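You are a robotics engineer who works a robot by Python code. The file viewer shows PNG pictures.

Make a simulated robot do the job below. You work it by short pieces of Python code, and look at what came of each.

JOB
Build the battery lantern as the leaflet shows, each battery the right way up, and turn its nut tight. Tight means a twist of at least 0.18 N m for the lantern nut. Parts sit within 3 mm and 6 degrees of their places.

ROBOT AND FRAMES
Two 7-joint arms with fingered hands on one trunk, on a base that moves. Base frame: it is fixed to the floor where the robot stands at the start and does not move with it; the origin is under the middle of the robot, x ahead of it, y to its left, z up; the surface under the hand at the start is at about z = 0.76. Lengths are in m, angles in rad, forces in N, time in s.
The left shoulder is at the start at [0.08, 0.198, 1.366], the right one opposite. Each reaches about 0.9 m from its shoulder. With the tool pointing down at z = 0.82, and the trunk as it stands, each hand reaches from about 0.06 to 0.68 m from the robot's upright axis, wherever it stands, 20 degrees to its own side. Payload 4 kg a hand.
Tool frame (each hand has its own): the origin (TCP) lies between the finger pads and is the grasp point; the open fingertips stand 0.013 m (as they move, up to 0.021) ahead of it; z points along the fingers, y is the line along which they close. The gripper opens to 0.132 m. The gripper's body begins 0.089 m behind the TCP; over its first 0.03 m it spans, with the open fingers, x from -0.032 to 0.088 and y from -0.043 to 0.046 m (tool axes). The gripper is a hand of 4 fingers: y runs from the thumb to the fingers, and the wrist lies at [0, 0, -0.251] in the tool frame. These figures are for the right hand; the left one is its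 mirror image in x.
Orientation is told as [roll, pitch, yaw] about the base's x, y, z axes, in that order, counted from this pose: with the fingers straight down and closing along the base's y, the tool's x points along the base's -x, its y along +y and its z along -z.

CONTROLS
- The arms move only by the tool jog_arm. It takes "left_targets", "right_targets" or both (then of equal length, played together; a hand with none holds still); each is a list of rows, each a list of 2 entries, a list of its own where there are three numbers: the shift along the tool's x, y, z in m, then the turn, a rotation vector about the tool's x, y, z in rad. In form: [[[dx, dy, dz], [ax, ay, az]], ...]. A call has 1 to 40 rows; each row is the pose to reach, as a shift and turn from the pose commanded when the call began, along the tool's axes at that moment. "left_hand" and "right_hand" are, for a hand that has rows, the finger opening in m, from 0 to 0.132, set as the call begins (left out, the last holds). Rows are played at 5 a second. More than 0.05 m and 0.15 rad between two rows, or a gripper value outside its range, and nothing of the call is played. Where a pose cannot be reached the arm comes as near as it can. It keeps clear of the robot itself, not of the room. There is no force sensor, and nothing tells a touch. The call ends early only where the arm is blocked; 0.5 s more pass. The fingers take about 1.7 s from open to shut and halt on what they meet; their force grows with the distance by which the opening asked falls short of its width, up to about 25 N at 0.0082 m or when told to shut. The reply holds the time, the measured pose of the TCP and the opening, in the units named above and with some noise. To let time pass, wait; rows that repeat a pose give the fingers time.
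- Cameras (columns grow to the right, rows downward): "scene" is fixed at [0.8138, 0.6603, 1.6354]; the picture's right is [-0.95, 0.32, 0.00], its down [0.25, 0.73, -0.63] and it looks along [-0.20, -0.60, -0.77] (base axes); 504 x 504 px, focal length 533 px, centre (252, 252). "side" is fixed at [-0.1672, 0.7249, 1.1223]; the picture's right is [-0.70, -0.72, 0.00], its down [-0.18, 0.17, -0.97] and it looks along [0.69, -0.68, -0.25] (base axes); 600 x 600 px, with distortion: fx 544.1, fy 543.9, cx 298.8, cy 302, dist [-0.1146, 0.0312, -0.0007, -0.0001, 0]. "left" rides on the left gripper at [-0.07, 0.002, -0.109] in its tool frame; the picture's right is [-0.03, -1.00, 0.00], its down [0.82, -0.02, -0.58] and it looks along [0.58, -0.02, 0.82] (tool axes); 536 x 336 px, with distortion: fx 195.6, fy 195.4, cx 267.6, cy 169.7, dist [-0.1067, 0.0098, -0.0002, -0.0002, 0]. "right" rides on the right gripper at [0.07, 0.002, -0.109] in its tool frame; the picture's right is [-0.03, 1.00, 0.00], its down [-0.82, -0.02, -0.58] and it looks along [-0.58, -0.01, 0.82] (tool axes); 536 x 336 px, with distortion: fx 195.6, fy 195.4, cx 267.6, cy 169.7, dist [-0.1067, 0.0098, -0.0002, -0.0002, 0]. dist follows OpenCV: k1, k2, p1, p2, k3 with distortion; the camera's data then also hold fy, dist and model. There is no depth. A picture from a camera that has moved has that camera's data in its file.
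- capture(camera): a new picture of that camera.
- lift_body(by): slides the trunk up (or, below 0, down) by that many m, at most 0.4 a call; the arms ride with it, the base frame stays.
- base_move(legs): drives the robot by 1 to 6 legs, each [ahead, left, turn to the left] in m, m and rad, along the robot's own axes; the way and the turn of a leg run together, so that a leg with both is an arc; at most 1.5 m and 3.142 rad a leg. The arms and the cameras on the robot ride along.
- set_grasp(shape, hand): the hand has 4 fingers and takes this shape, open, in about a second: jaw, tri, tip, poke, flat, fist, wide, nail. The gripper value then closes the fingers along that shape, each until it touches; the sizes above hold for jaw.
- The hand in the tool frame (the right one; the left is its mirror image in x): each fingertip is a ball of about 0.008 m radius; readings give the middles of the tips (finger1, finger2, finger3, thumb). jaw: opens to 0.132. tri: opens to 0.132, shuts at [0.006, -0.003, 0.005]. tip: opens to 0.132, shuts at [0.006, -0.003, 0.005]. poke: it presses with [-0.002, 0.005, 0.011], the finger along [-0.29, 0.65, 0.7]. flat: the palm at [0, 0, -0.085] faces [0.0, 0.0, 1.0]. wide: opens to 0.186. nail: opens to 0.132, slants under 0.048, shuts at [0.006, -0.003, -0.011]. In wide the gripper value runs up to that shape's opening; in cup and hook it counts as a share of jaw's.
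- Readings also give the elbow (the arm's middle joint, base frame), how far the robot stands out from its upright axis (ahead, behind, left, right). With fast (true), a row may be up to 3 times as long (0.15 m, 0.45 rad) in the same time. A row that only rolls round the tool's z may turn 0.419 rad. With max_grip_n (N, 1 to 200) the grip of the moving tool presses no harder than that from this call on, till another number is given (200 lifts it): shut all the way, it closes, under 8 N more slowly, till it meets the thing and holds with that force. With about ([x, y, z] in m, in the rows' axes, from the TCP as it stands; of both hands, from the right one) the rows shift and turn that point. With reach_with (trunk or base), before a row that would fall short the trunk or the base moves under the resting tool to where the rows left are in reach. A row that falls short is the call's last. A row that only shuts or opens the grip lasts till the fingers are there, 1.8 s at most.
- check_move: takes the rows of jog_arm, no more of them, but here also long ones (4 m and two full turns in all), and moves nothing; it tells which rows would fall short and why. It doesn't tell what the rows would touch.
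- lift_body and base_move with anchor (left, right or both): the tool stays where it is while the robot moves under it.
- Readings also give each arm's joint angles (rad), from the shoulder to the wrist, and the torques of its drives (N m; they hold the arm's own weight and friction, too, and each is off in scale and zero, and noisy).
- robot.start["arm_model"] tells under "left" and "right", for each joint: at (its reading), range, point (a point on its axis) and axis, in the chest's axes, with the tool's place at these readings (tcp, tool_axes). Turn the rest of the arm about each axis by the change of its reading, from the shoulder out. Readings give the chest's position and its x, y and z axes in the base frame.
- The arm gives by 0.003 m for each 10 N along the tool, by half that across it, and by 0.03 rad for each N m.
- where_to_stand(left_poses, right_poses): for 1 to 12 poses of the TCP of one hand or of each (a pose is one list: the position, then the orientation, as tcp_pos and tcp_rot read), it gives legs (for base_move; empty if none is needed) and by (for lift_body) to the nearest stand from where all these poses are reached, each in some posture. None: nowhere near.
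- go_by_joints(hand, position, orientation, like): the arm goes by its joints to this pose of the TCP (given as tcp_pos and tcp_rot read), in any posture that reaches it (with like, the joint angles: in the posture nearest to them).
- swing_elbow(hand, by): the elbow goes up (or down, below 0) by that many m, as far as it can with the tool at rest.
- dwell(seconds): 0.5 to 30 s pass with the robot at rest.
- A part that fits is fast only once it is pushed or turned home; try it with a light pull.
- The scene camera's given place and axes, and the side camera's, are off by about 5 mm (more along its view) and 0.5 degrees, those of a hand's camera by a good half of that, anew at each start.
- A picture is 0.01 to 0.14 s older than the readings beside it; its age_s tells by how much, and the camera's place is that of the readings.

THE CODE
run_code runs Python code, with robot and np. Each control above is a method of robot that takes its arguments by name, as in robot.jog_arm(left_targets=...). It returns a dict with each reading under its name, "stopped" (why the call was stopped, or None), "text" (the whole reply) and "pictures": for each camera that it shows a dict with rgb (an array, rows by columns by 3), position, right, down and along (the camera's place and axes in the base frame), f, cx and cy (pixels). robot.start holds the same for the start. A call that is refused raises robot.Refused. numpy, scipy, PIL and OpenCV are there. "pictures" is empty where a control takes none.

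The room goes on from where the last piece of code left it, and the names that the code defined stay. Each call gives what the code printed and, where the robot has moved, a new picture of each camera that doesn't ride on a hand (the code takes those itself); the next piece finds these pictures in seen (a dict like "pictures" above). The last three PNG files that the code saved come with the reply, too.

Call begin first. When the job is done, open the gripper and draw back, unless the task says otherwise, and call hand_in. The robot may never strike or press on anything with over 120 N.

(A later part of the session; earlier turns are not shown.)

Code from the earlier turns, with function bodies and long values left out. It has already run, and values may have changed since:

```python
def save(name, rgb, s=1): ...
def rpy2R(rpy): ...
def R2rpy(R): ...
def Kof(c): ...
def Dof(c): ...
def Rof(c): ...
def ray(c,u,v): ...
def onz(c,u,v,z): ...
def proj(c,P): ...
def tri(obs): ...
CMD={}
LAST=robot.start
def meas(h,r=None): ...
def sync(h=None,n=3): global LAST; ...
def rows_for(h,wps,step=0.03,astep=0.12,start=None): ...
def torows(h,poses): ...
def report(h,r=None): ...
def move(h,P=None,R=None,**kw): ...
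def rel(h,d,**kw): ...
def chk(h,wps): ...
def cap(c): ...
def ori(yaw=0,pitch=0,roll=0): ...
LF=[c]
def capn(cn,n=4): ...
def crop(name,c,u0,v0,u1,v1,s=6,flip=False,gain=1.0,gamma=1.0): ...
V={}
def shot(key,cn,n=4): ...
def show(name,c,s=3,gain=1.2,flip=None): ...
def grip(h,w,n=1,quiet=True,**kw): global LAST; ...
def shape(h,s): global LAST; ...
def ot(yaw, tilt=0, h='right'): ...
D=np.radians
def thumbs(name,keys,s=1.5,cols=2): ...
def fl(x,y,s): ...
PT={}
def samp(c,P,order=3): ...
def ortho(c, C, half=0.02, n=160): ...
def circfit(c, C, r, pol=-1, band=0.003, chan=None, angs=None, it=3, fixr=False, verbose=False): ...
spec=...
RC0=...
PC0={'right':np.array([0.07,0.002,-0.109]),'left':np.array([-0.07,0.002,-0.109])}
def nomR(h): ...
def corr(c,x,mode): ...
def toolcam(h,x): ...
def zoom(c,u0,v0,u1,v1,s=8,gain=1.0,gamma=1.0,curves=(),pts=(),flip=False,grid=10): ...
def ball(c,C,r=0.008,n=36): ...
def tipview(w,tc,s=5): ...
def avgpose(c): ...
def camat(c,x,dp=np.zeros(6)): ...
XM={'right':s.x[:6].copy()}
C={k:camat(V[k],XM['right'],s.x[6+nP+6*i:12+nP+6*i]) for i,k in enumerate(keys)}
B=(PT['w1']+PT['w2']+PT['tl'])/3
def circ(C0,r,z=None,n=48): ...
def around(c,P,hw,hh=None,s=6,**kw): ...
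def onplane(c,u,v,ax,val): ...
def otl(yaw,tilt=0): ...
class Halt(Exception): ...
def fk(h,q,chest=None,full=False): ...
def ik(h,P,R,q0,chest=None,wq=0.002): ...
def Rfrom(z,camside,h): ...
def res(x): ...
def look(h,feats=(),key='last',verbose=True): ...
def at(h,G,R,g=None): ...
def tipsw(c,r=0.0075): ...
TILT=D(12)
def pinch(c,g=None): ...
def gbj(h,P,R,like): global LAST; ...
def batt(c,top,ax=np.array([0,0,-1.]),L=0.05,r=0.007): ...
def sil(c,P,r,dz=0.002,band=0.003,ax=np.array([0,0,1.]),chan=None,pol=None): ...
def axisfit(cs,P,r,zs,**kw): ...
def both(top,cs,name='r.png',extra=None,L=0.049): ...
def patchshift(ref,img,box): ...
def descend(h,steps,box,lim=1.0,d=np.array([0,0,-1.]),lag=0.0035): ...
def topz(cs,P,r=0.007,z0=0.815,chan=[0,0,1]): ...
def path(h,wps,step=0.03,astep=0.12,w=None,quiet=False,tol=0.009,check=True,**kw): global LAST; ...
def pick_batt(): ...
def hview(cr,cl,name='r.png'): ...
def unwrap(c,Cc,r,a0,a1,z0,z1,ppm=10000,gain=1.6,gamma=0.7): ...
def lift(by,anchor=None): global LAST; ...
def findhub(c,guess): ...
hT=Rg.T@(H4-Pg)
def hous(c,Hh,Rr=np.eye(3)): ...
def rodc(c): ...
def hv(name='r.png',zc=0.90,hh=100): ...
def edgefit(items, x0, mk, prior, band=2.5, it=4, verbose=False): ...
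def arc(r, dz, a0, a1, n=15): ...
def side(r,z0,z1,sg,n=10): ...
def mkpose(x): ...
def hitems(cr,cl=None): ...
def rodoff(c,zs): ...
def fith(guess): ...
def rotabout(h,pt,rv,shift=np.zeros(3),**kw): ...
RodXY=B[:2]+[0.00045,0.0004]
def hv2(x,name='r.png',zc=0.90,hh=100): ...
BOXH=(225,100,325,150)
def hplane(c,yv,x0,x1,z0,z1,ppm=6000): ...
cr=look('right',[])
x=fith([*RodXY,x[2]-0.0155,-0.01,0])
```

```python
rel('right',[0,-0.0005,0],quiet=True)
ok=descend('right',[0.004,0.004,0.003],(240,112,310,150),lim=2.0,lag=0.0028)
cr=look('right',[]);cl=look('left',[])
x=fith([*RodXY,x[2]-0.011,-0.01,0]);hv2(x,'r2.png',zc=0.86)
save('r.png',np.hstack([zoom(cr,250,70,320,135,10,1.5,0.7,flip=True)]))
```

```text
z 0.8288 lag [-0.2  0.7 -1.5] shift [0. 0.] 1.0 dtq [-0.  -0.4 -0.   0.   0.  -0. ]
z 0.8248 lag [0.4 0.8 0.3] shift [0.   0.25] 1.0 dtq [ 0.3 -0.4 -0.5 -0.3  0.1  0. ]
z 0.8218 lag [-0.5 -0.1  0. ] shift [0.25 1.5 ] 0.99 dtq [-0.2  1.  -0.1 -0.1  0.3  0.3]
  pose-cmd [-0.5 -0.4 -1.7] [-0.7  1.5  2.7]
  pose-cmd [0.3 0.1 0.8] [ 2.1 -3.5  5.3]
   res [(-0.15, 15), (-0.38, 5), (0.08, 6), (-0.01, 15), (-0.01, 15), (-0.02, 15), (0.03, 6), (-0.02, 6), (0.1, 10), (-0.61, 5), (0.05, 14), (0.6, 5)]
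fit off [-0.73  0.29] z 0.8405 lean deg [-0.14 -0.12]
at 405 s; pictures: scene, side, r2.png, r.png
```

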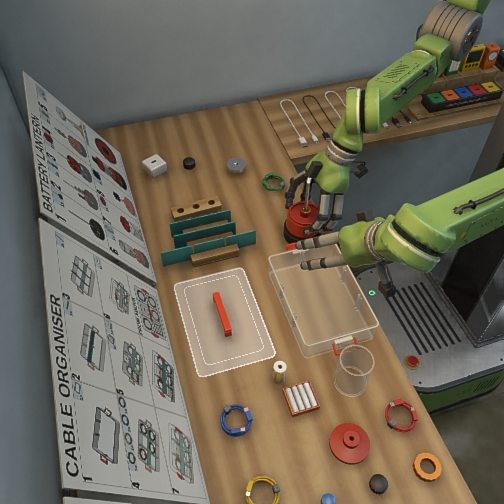

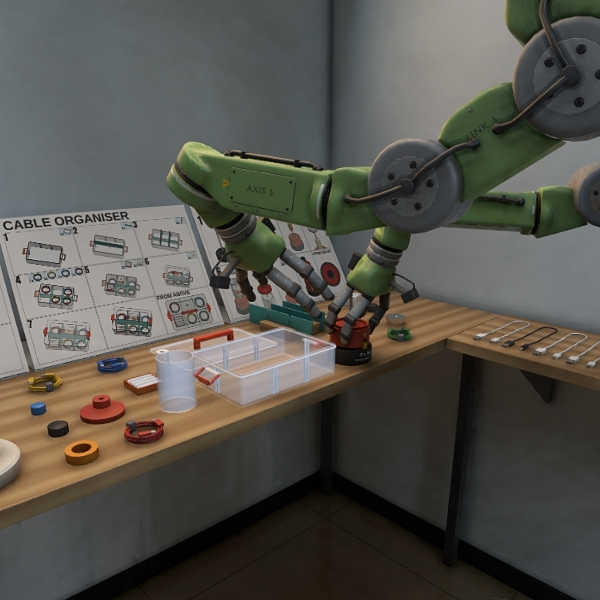

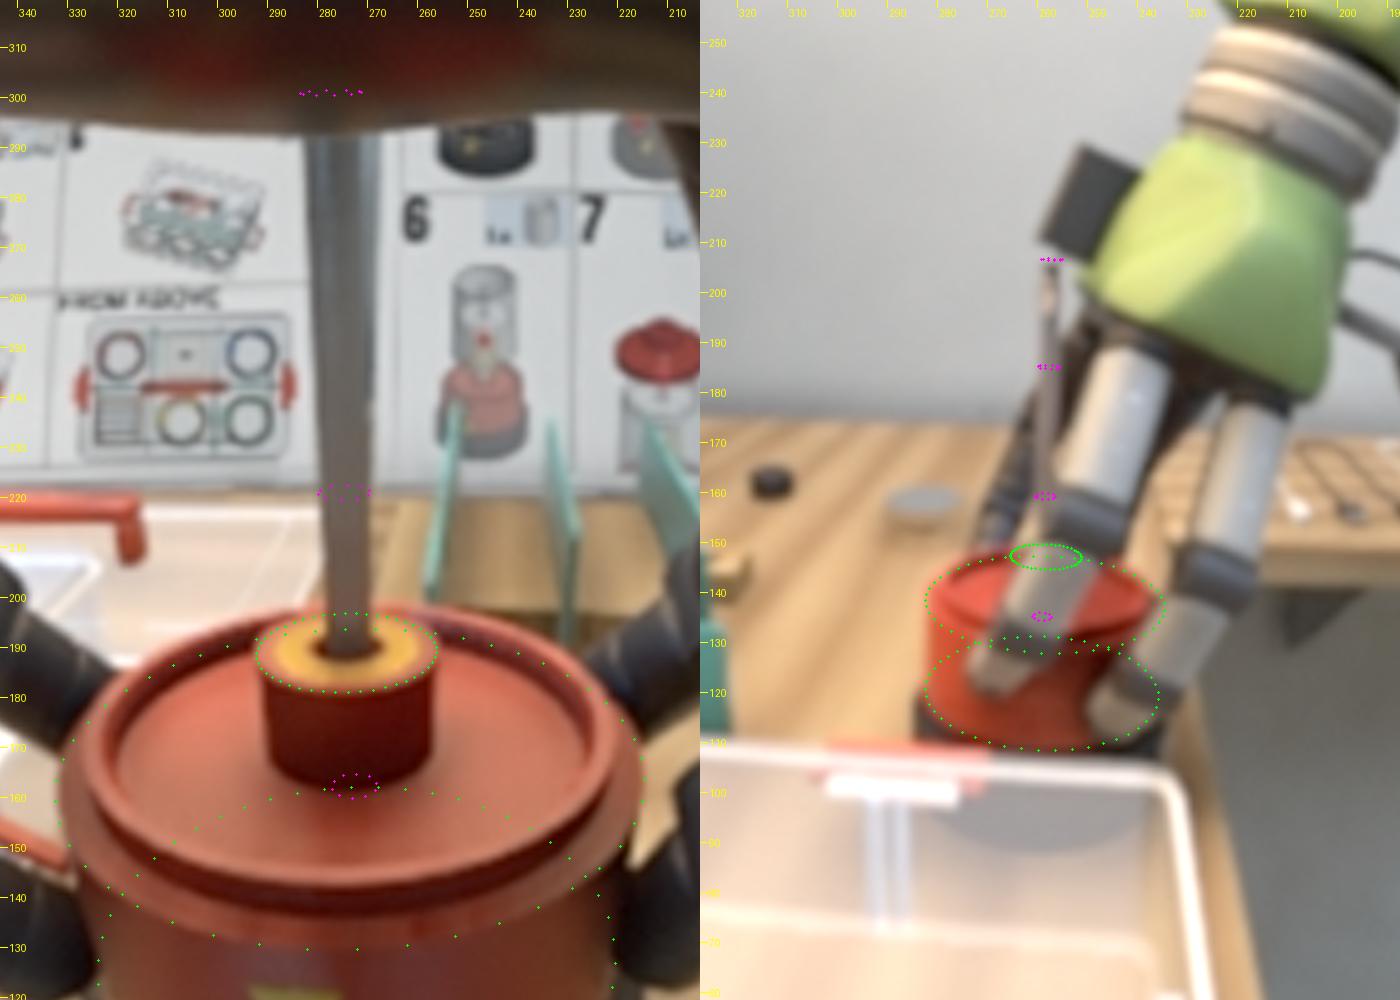

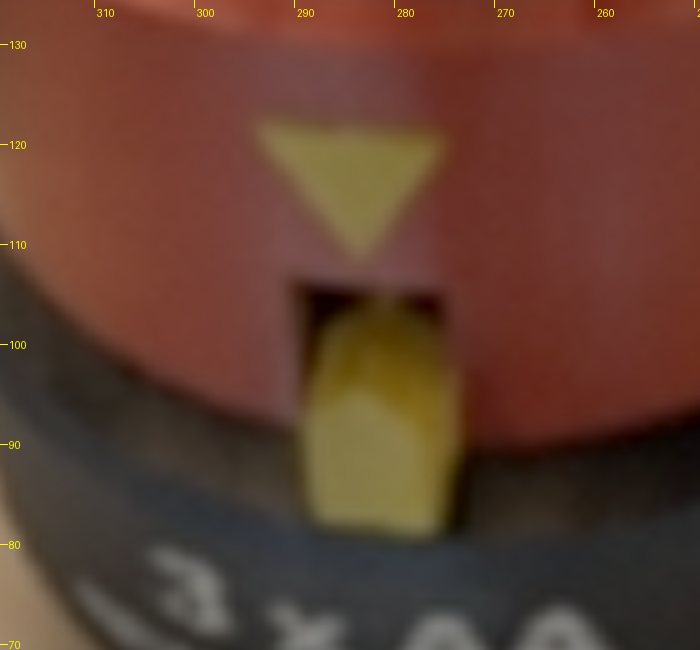

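```python
grip('right',0.082,n=3,quiet=False)
zt=CMD['right'][1][:,2]
rel('right',-0.02*zt,step=0.005,quiet=True);rel('right',-0.035*zt,step=0.01)
cr=look('right',[]);cl=look('left',[])
x=fith([*RodXY,0.8375,0,0]);hv2(x,'r2.png',zc=0.85)
save('r.png',unwrap(cr,[x[0],x[1]],0.0375,140,215,0.775,0.83,ppm=14000))
rodoff(cl,(0.86,0.89,0.9,0.91));rodoff(cr,(0.86,0.88,0.9))
```

```text
right w 0.081 [[0.0176, 0.0482, 0.005], [-0.0181, 0.0482, 0.0044], [-0.0188, -0.0488, 0.0066], [0.0183, -0.0494, 0.0057]] None
[right] t=408.7 pos [ 0.4406 -0.0266  0.871 ] rot [ 0.012 -0.41   0.108] err(mm) [ 1.4 -0.2 -1.3] rerr [ 0.003 -0.002  0.004] w 0.081 stopped None
  pose-cmd [ 1.3 -0.4 -2.1] [ 1.4 -1.2  3. ]
  pose-cmd [0.3 0.3 0.7] [ 2.  -3.4  5.3]
   res [(-0.14, 11), (-0.47, 5), (0.2, 5), (-0.07, 14), (0.13, 15), (-0.35, 15), (-0.05, 6), (-0.13, 4), (1.28, 9), (-0.67, 5), (-0.09, 7), (0.3, 5)]
fit off [1.88 0.7 ] z 0.835 lean deg [0.87 0.2 ]
   rod left [(np.float64(-0.69), np.float64(2.9)), (np.float64(0.89), np.float64(4.0)), (np.float64(-0.05), np.float64(2.8)), (np.float64(0.66), np.float64(1.9))] [1.   0.01]
   rod right [(np.float64(-0.52), np.float64(3.2)), (np.float64(-0.17), np.float64(2.7)), (np.float64(-0.88), np.float64(3.5))] [-0.13  0.99]
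at 410 s; pictures: scene, side, r2.png, r.png
```

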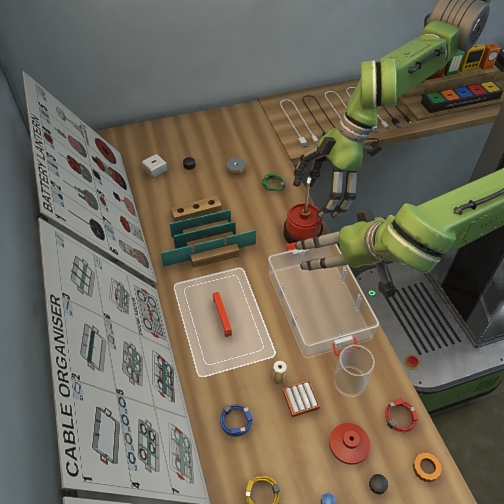

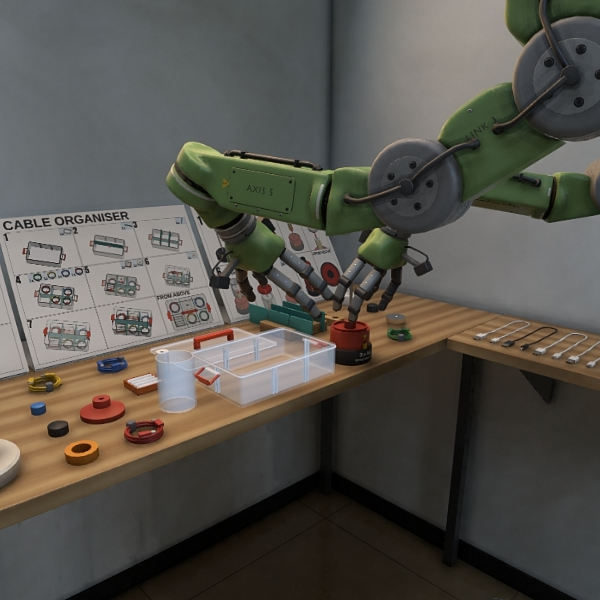

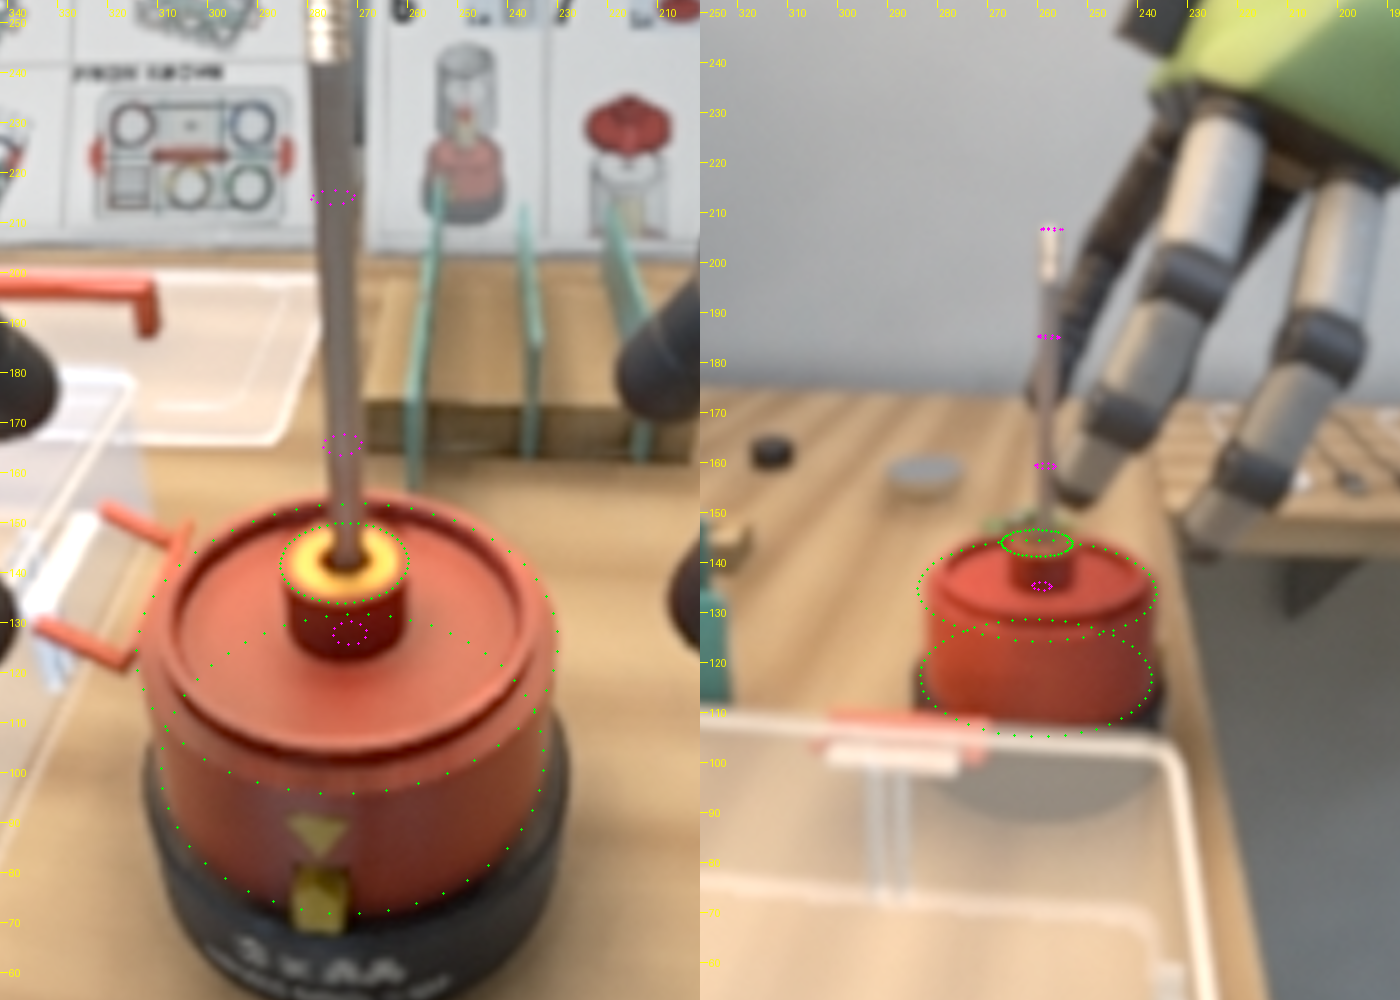

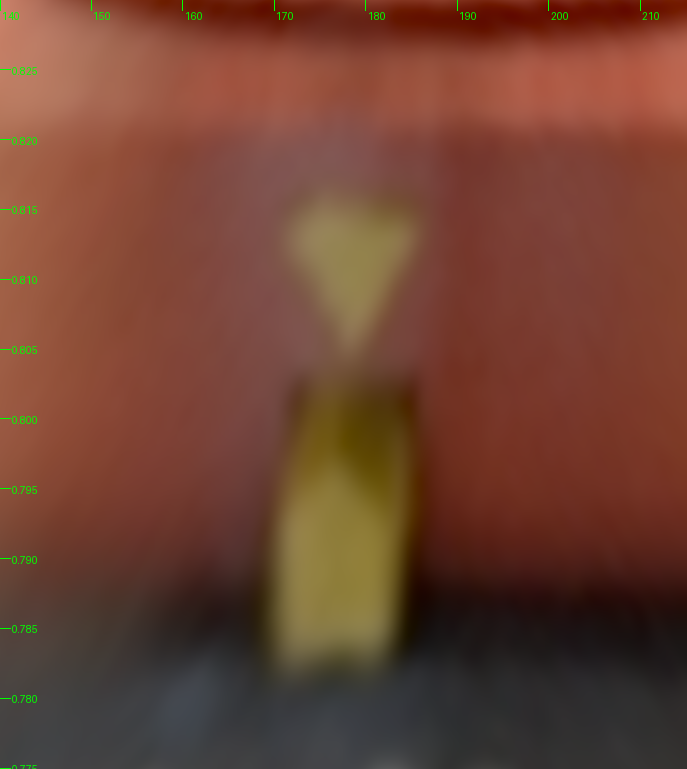

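```python
move('right',[0.40,-0.06,0.87],ot(D(15),0.42),w=0.132)
c=look('right',[])
save('r3.png',unwrap(c,B,0.041,120,240,0.758,0.795,ppm=12000,gain=2))
move('right',[0.42,-0.17,0.95],ot(D(60),0.5))
path('left',[([0.47,0.22,0.95],otl(D(-50),0.4)),([0.57,0.30,0.90],otl(D(-10),0.2))])
C['m1']=look('left',[],'m1')
move('left',[0.57,0.38,0.89],otl(D(-65),0.15));C['m2']=look('left',[],'m2')
move('left',[0.55,0.25,0.90],otl(D(65),0.2));C['m3']=look('left',[],'m3');print(LAST['left_joint angles'])
move('left',[0.52,0.42,0.88],otl(D(10),0.2));C['m4']=look('left',[],'m4')
for k in('m1','m2','m3','m4'): V[k]=C[k]
thumbs('r.png',['m1','m2','m3','m4'])
```

```text
[right] t=410.7 pos [ 0.4002 -0.061   0.8664] rot [ 0.001 -0.419  0.263] err(mm) [ 0.2 -1.  -3.6] rerr [0.001 0.001 0.002] w 0.1302 stopped None
  pose-cmd [ 1.  -0.1 -3. ] [ 0.6 -0.6  1.8]
[right] t=413.4 pos [ 0.412  -0.126   0.9169] rot [ 0.007 -0.473  0.73 ] err(mm) [ -8.   44.  -33.1] rerr [-0.017  0.022 -0.314] w 0.1305 stopped stopped in row 6 (right hand): the arm was blocked (arm near the robot's body); the commanded pose is now the measured one
Traceback (most recent call last):
  File "code70", line 5, in <module>
    move('right',[0.42,-0.17,0.95],ot(D(60),0.5))
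    ~~~~^^^^^^^^^^^^^^^^^^^^^^^^^^^^^^^^^^^^^^^^^
  File "code3", line 46, in move
    def move(h,P=None,R=None,**kw): return path(h,[(P,R)],**kw)
                                           ~~~~^^^^^^^^^^^^^^^^
  File "code35", line 18, in path
    report(h);CMD[h]=(P,R);raise Halt(str(r['stopped'])+' (CMD resynced)')
                           ^^^^^^^^^^^^^^^^^^^^^^^^^^^^^^^^^^^^^^^^^^^^^^^
Halt: stopped in row 6 (right hand): the arm was blocked (arm near the robot's body); the commanded pose is now the measured one (CMD resynced)
at 413 s; pictures: scene, side, r3.png
```

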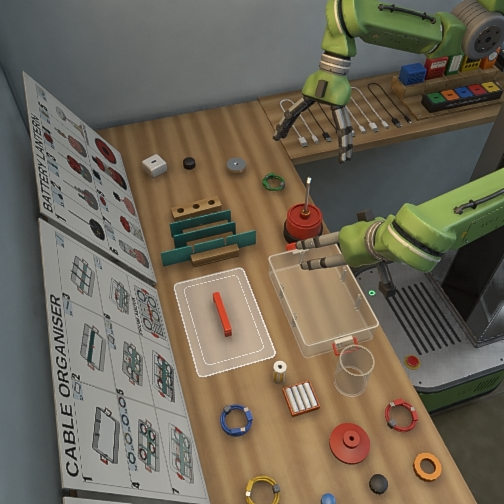

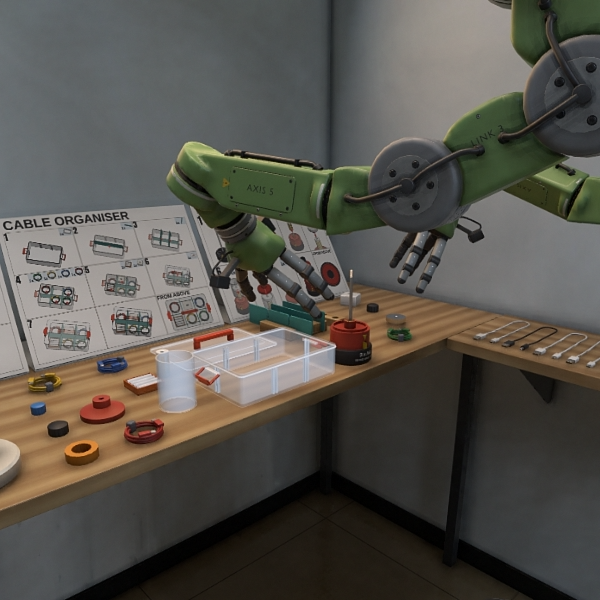

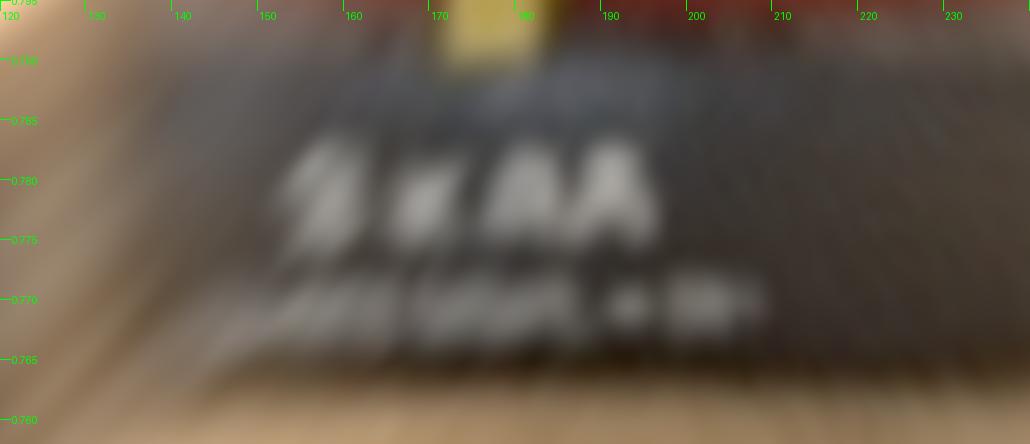

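```python
print(LAST['right_joint angles'])
path('right',[([0.46,-0.16,0.91],ot(D(55),0.45)),([0.48,-0.17,0.92],ot(D(80),0.55))]);print(LAST['right_joint angles'])
path('left',[([0.51,0.22,0.94],otl(D(-50),0.4)),([0.57,0.30,0.90],otl(D(-10),0.2))])
C['m1']=look('left',[],'m1')
move('left',[0.57,0.38,0.89],otl(D(-65),0.15));C['m2']=look('left',[],'m2')
move('left',[0.55,0.25,0.90],otl(D(65),0.2));C['m3']=look('left',[],'m3');print(LAST['left_joint angles'])
move('left',[0.52,0.42,0.88],otl(D(10),0.2));C['m4']=look('left',[],'m4')
for k in('m1','m2','m3','m4'): V[k]=C[k]
thumbs('r.png',['m1','m2','m3','m4'])
```

```text
[0.031, -0.871, 1.119, 1.67, 0.939, -1.906, -1.665]
[right] t=415.6 pos [ 0.4816 -0.1693  0.9199] rot [ 0.003 -0.55   1.389] err(mm) [ 1.6  0.7 -0.1] rerr [ 0.     0.003 -0.006] w 0.1305 stopped None
[0.264, -0.353, 1.136, 1.075, 1.461, -2.365, -2.171]
[left] t=418.9 pos [0.5682 0.2996 0.9029] rot [0.001 0.205 2.973] err(mm) [-1.8 -0.4  2.9] rerr [-0.002 -0.005  0.006] w 0.1314 stopped None
  pose-cmd [-1.6 -0.6  2.9] [-0.4 -4.4  2.9]
[left] t=421.7 pos [0.5701 0.3817 0.8926] rot [-0.004  0.15   2.006] err(mm) [0.1 1.7 2.6] rerr [ 0.002 -0.004 -0.001] w 0.1314 stopped None
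  pose-cmd [-0.9  0.7  2. ] [ 1.1 -4.2  2.4]
[left] t=426.3 pos [0.5487 0.2494 0.9026] rot [ 0.002  0.203 -1.996] err(mm) [-1.3 -0.6  2.6] rerr [ 0.002 -0.003  0.011] w 0.1314 stopped None
  pose-cmd [-1.1 -0.1  2.2] [ 2.6 -2.4  7.1]
[0.014, -0.192, 1.417, 0.476, 0.461, -1.967, 0.19]
[left] t=429.6 pos [0.5196 0.4214 0.8811] rot [-0.001  0.2   -2.961] err(mm) [-0.4  1.4  1.1] rerr [0.001 0.    0.006] w 0.1314 stopped None
  pose-cmd [-1.5  1.3  0.7] [ 0.6 -0.1  5.9]
at 430 s; pictures: scene, side, r.png
```

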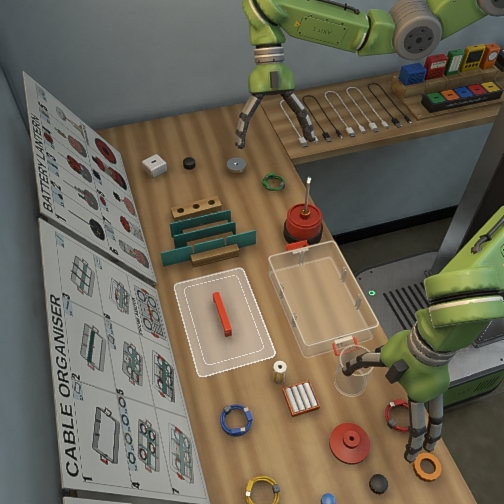

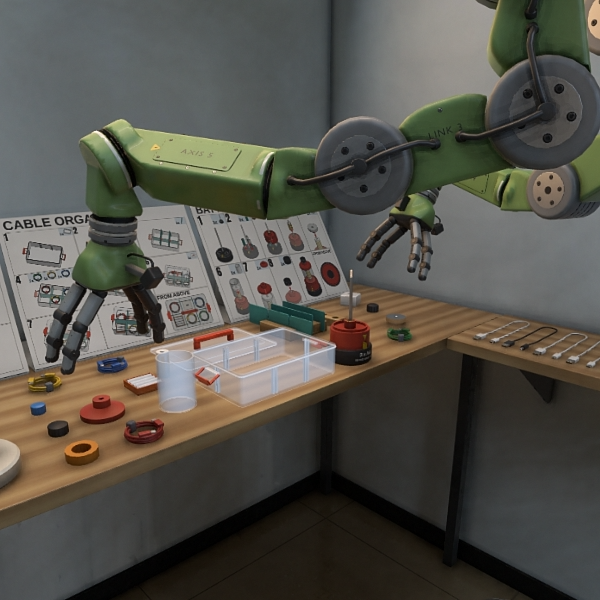

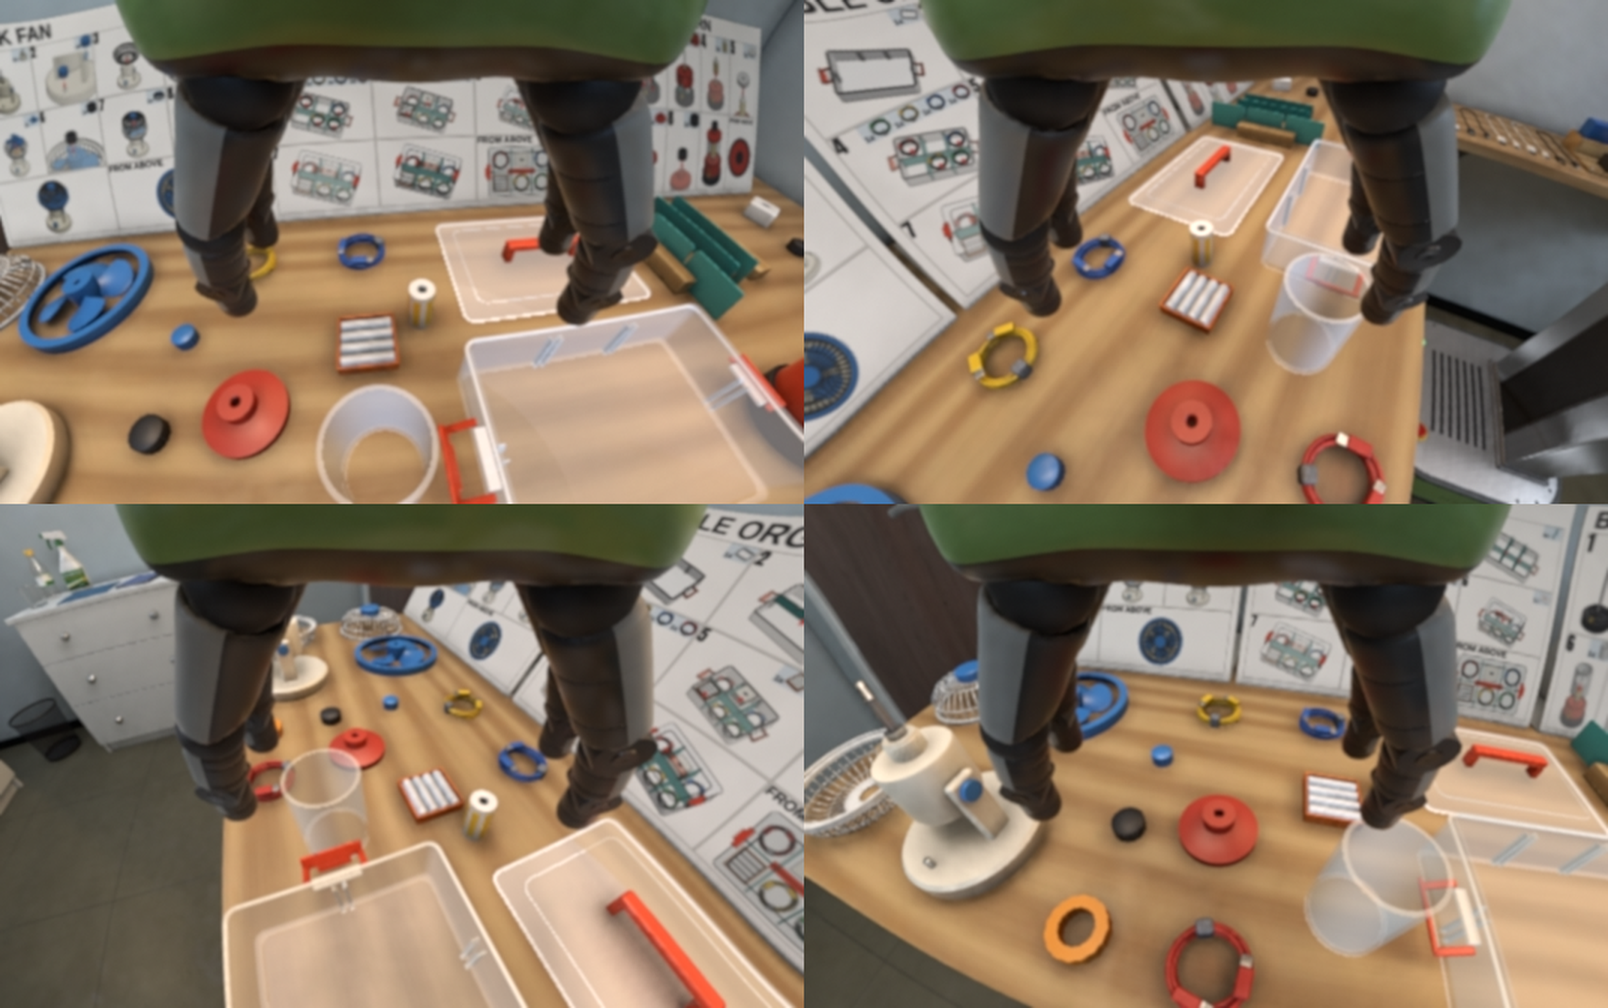

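```python
def t3(o): return tri([(C[k],*fl(x,y,1.5)) for k,x,y in o])
PT['led'],e=t3([('m1',422,290),('m2',1201-804,228),('m3',483,801-504)]);print('led',PT['led'],e)
PT['cap'],e=t3([('m1',235,402),('m2',1191-804,421),('m4',1219-804,813-504)]);print('cap',PT['cap'],e)
PT['glb'],e=t3([('m1',378,452),('m2',1326-804,288),('m3',322,777-504),('m4',1398-804,863-504)]);print('glb',PT['glb'],e)
PT['nutL'],e=t3([('m1',146,433),('m3',331,713-504),('m4',1128-804,820-504)]);print('nutL',PT['nutL'],e)
def multi(n,ks,r,pol,chan,band=0.003):
    obs=[]
    for k in ks:
        f=circfit(C[k],PT[n],r,pol,band,chan)
        if f: print('  ',n,k,f[0],round(f[1]*1e3,1),round(f[2],2),f[3]);obs.append((C[k],*proj(C[k],f[0])))
    PT[n],e=tri(obs);print(n,PT[n],np.round(np.array(e)*1e3,1))
multi('led',['m1','m2','m3'],0.01,-1,[0,0,1])
multi('glb',['m1','m2','m3','m4'],0.029,-1,[0,0,1],0.004)
multi('nutL',['m1','m4'],0.0145,1,[1,0,0])
def prof(c,O,spec_): return np.vstack([proj(c,circ(O,r,z,28)) for r,z in spec_])
r1=np.hstack([around(C[k],PT['led']-[0,0,0.02],25,25,8,gain=1,curves=[prof(C[k],PT['led'],[(0.01,PT['led'][2]),(0.01,0.761)])]) for k in('m1','m2','m3')]+[around(C['m4'],PT['nutL']-[0,0,0.005],25,25,8,gain=1.5,gamma=0.7,curves=[prof(C['m4'],PT['nutL'],[(0.0145,0.775),(0.0145,0.761)])])])
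r2=np.hstack([around(C[k],PT['cap']-[0,0,0.012],40,40,5,gain=1.1,curves=[prof(C[k],PT['cap'],[(0.013,PT['cap'][2]),(0.035,0.767),(0.035,0.761)])]) for k in('m1','m2','m3','m4')])
r3=np.hstack([around(C[k],PT['glb']-[0,0,0.035],50,50,4,gain=1.0,curves=[prof(C[k],PT['glb'],[(0.029,PT['glb'][2]),(0.029,0.761)])]) for k in('m1','m2','m3','m4')])
save('r.png',np.vstack([r1,r2,r3]))
```

```text
led [0.6302 0.276  0.8056] [0.0004625297354941772, 0.0002322226160088335, 0.00034917390238701183]
cap [0.5616 0.4221 0.7858] [0.00029701207803604473, 0.0002487112510326279, 0.00036180408930959533]
glb [0.5121 0.3215 0.8375] [0.00235609384587445, 0.0009654190711199484, 0.0014745702187257406, 0.000831513111660101]
nutL [0.5475 0.4947 0.7728] [0.0012180686456862255, 0.0007817040618829099, 0.0004657501688528292]
   led m1 [0.6308 0.2754 0.8056] 11.4 0.13 72
   led m2 [0.6299 0.2761 0.8056] 11.2 0.13 72
   led m3 [0.6312 0.2764 0.8056] 11.4 0.14 72
led [0.6303 0.2759 0.806 ] [0.3 0.7 0.5]
   glb m1 [0.5134 0.3208 0.8375] 29.5 0.05 57
   glb m2 [0.5122 0.3196 0.8375] 29.2 0.2 66
   glb m3 [0.5128 0.3244 0.8375] 30.0 0.16 71
   glb m4 [0.5146 0.3204 0.8375] 29.4 0.12 67
glb [0.5128 0.3215 0.84  ] [0.8 0.4 0.3 0.5]
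   nutL m1 [0.5469 0.4945 0.7728] 13.7 0.1 48
   nutL m4 [0.5471 0.4947 0.7728] 13.6 0.13 48
nutL [0.5471 0.4947 0.7726] [0.1 0.1]
at 430 s; pictures: r.png
```

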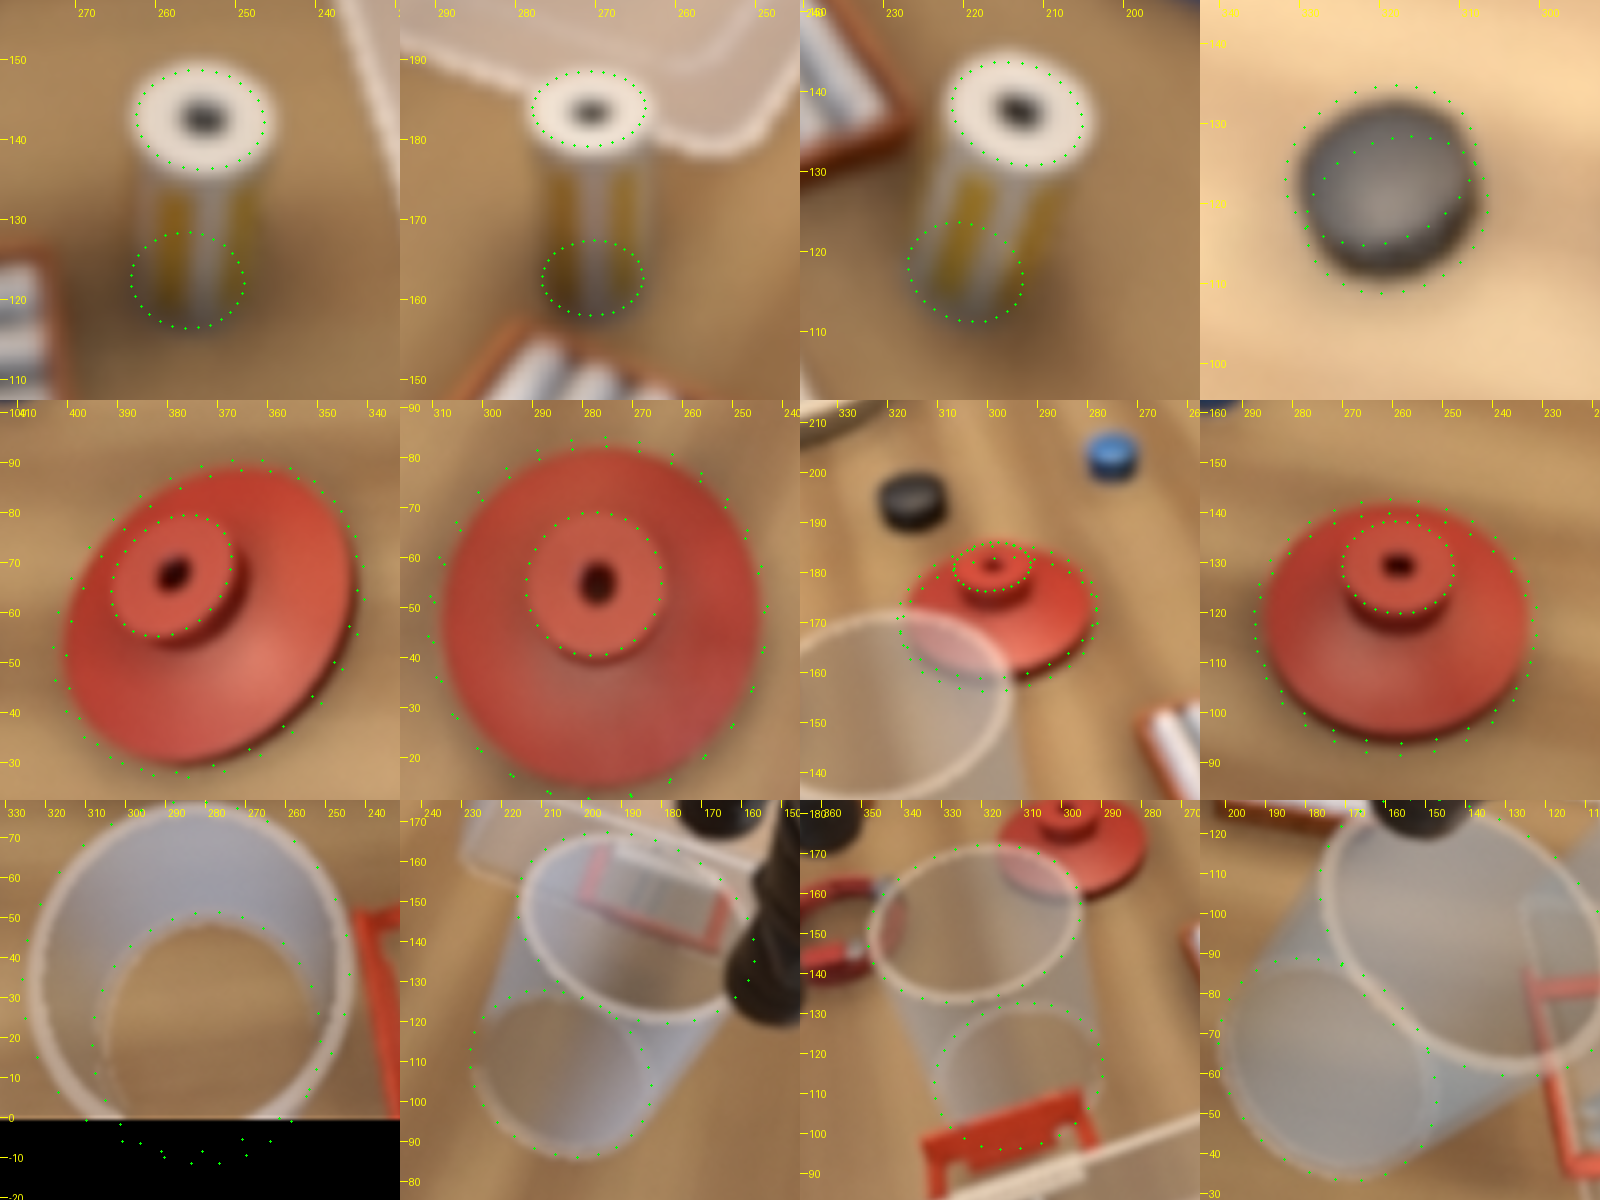

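```python
def camfix(c,h='right'):
    c=dict(c);c['name']=h;Rt=Rof(c).T@RC0[h].T;c['tcp']=(c['position']-Rt@PC0[h],Rt);return camat(c,XM[h])
LC=[camfix(c) for c in LF]
a,e=tri([(LC[0],*fl(1127,719,3)),(C['h1'],*fl(1328,510,3)),(LC[2],400-0.5-861/5,260-0.5-838/5)]);print(a,e)
b,e=tri([(LC[0],*fl(783,730,3)),(C['h3'],*fl(1277,513,3)),(C['a1'],*fl(716,275,3)),(C['h1'],*fl(1021,347,3))]);print(b,e)
d,e=tri([(LC[0],*fl(830,310,3)),(LC[1],400-0.5-1183/6,260-0.5-283/6),(LC[2],400-0.5-208/5,260-0.5-192/5)]);print(d,e)
ey=np.array([0,-1.,0]);eu=d-b;eu[1]=0;eu/=np.linalg.norm(eu);print(eu)
def leaf(c,O,w,h,ppm=9000,gain=1.5):
    X,Y=np.meshgrid(np.linspace(-w/2,w/2,int(w*ppm)),np.linspace(h/2,-h/2,int(h*ppm)))
    return np.clip(samp(c,O+X[...,None]*ey+Y[...,None]*eu)*gain,0,255)
save('r.png',np.hstack([leaf(C['h1'],a,0.085,0.085,8000),leaf(LC[2],a,0.085,0.085,8000)]))
O=b+0.005*eu
save('r2.png',np.hstack([leaf(c,O+0.04*ey,0.16,0.15,5000) for c in(LC[2],C['h3'])]))
```

```text
[ 0.8248 -0.366   0.8222] [0.0004218292138620125, 0.0003467184889101689, 0.0004410070748528327]
[ 0.8261 -0.2053  0.8253] [0.0008356584377878655, 0.0007458412740273063, 0.0011111673703337206, 0.00013966291745049064]
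[ 0.9218 -0.2304  0.9877] [0.0008590692431305156, 0.00044146474304901785, 0.0007706495753522357]
[0.5079 0.     0.8614]
at 430 s; pictures: r.png, r2.png
```

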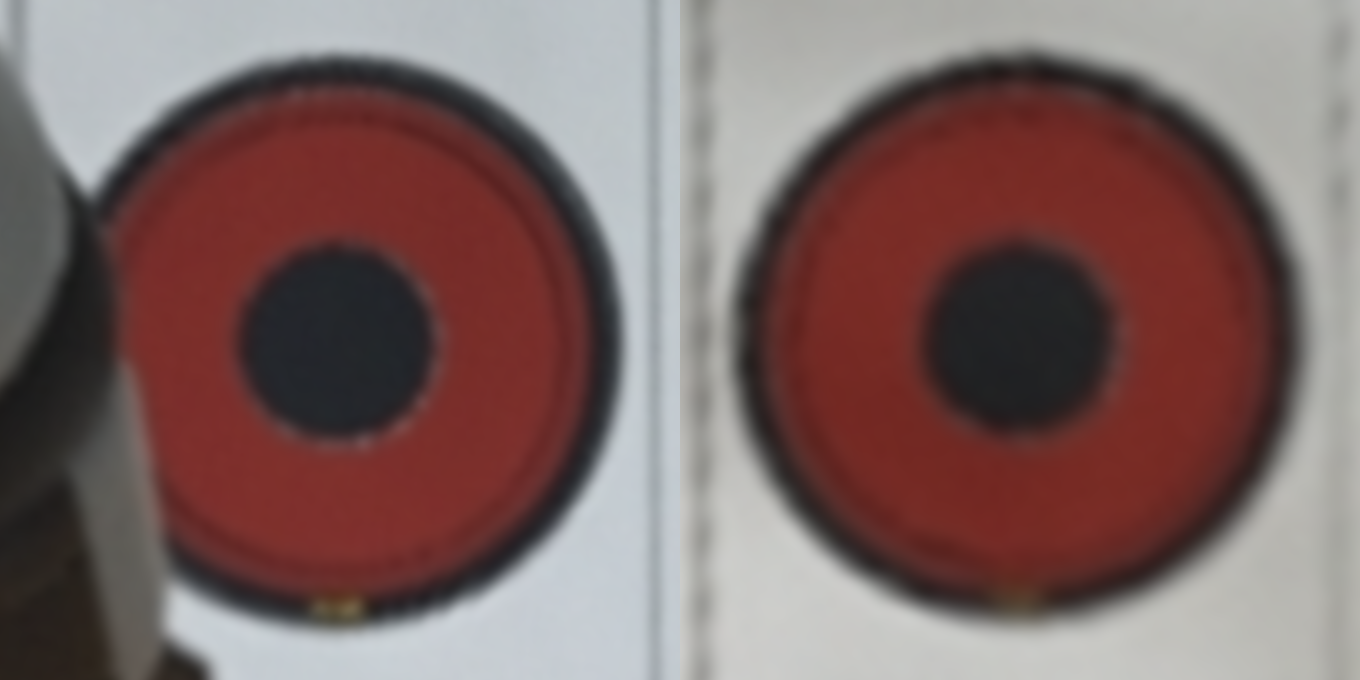

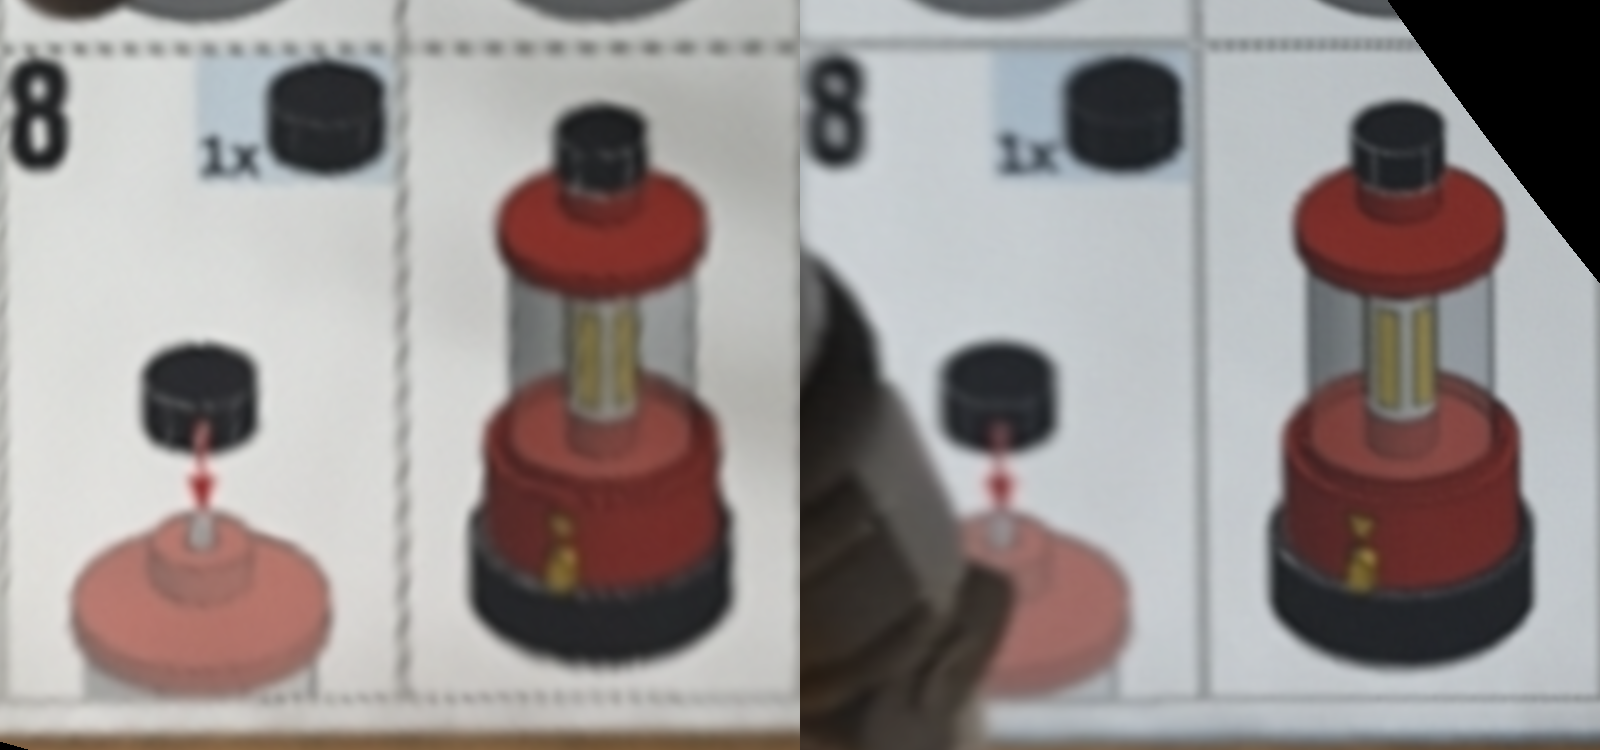

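```python
Rl=otl(0,TILT);G=np.array([*PT['led'][:2],0.795]);spec['led']=(0.0113,-1,[0,0,1])
path('left',[([0.58,0.33,0.91],Rl),(at('left',G+[0,0,0.075],Rl),Rl)],w=0.042)
def find(c,n,guess=None):
    sp_=spec[n];f=circfit(c,PT[n] if guess is None else guess,sp_[0],sp_[1],0.003,sp_[2]);print(' ',n,f[0],round(f[1]*1e3,1),round(f[2],2),f[3],'d',np.round((f[0]-PT[n])[:2]*1e3,1))
    if f[2]>0.4 or abs(f[1]-sp_[0])>0.001 or np.linalg.norm(f[0]-PT[n])>0.004: raise Halt('part not where expected')
    return f[0]
def vw(c,n,r,name='r.png'): save(name,zoom(c,170,70,370,230,5,1.1,0.85,tipsw(c)+[proj(c,circ(PT[n],r,n=24))],flip=True))
c=look('left',[]);vw(c,'led',0.011);L1=find(c,'led')
rel('left',np.array([L1[0],L1[1],0.825])-pinch(c),step=0.01)
c=look('left',[]);vw(c,'led',0.011);L1=find(c,'led')
rel('left',np.array([L1[0],L1[1],0.795])-pinch(c),step=0.007)
c=look('left',[]);vw(c,'led',0.011);L2=find(c,'led');print(pinch(c),LAST['left_joint angles'])
```

```text
[left] t=432.1 pos [0.6091 0.2751 0.8729] rot [-0.002  0.217 -3.134] err(mm) [-2.6 -0.8  1.8] rerr [ 0.002 -0.008  0.008] w 0.0413 stopped None
  pose-cmd [-1.9 -1.   1.6] [ 2.2 -7.2  7.5]
  led [0.6301 0.2755 0.806 ] 11.2 0.09 72 d [-0.3 -0.4]
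[left] t=434.1 pos [0.6123 0.2762 0.8259] rot [-0.001  0.212 -3.136] err(mm) [-1.  -0.2  1.5] rerr [ 0.001 -0.003  0.006] w 0.0422 stopped None
  pose-cmd [-0.2 -1.   2.4] [ 1.6 -4.8  6.7]
  led [0.6311 0.275  0.806 ] 11.2 0.05 72 d [ 0.8 -0.8]
[left] t=435.9 pos [0.6124 0.2759 0.7962] rot [-0.001  0.213 -3.135] err(mm) [-0.2 -0.   2.6] rerr [ 0.001 -0.004  0.007] w 0.0422 stopped None
  pose-cmd [-0.1  0.1  2. ] [ 1.8 -5.4  7.3]
  led [0.6306 0.2757 0.806 ] 11.2 0.11 72 d [ 0.3 -0.2]
[0.6312 0.2762 0.7946] [0.161, 0.133, 0.864, 0.485, 0.471, -1.508, -1.292]
at 436 s; pictures: scene, side, r.png
```

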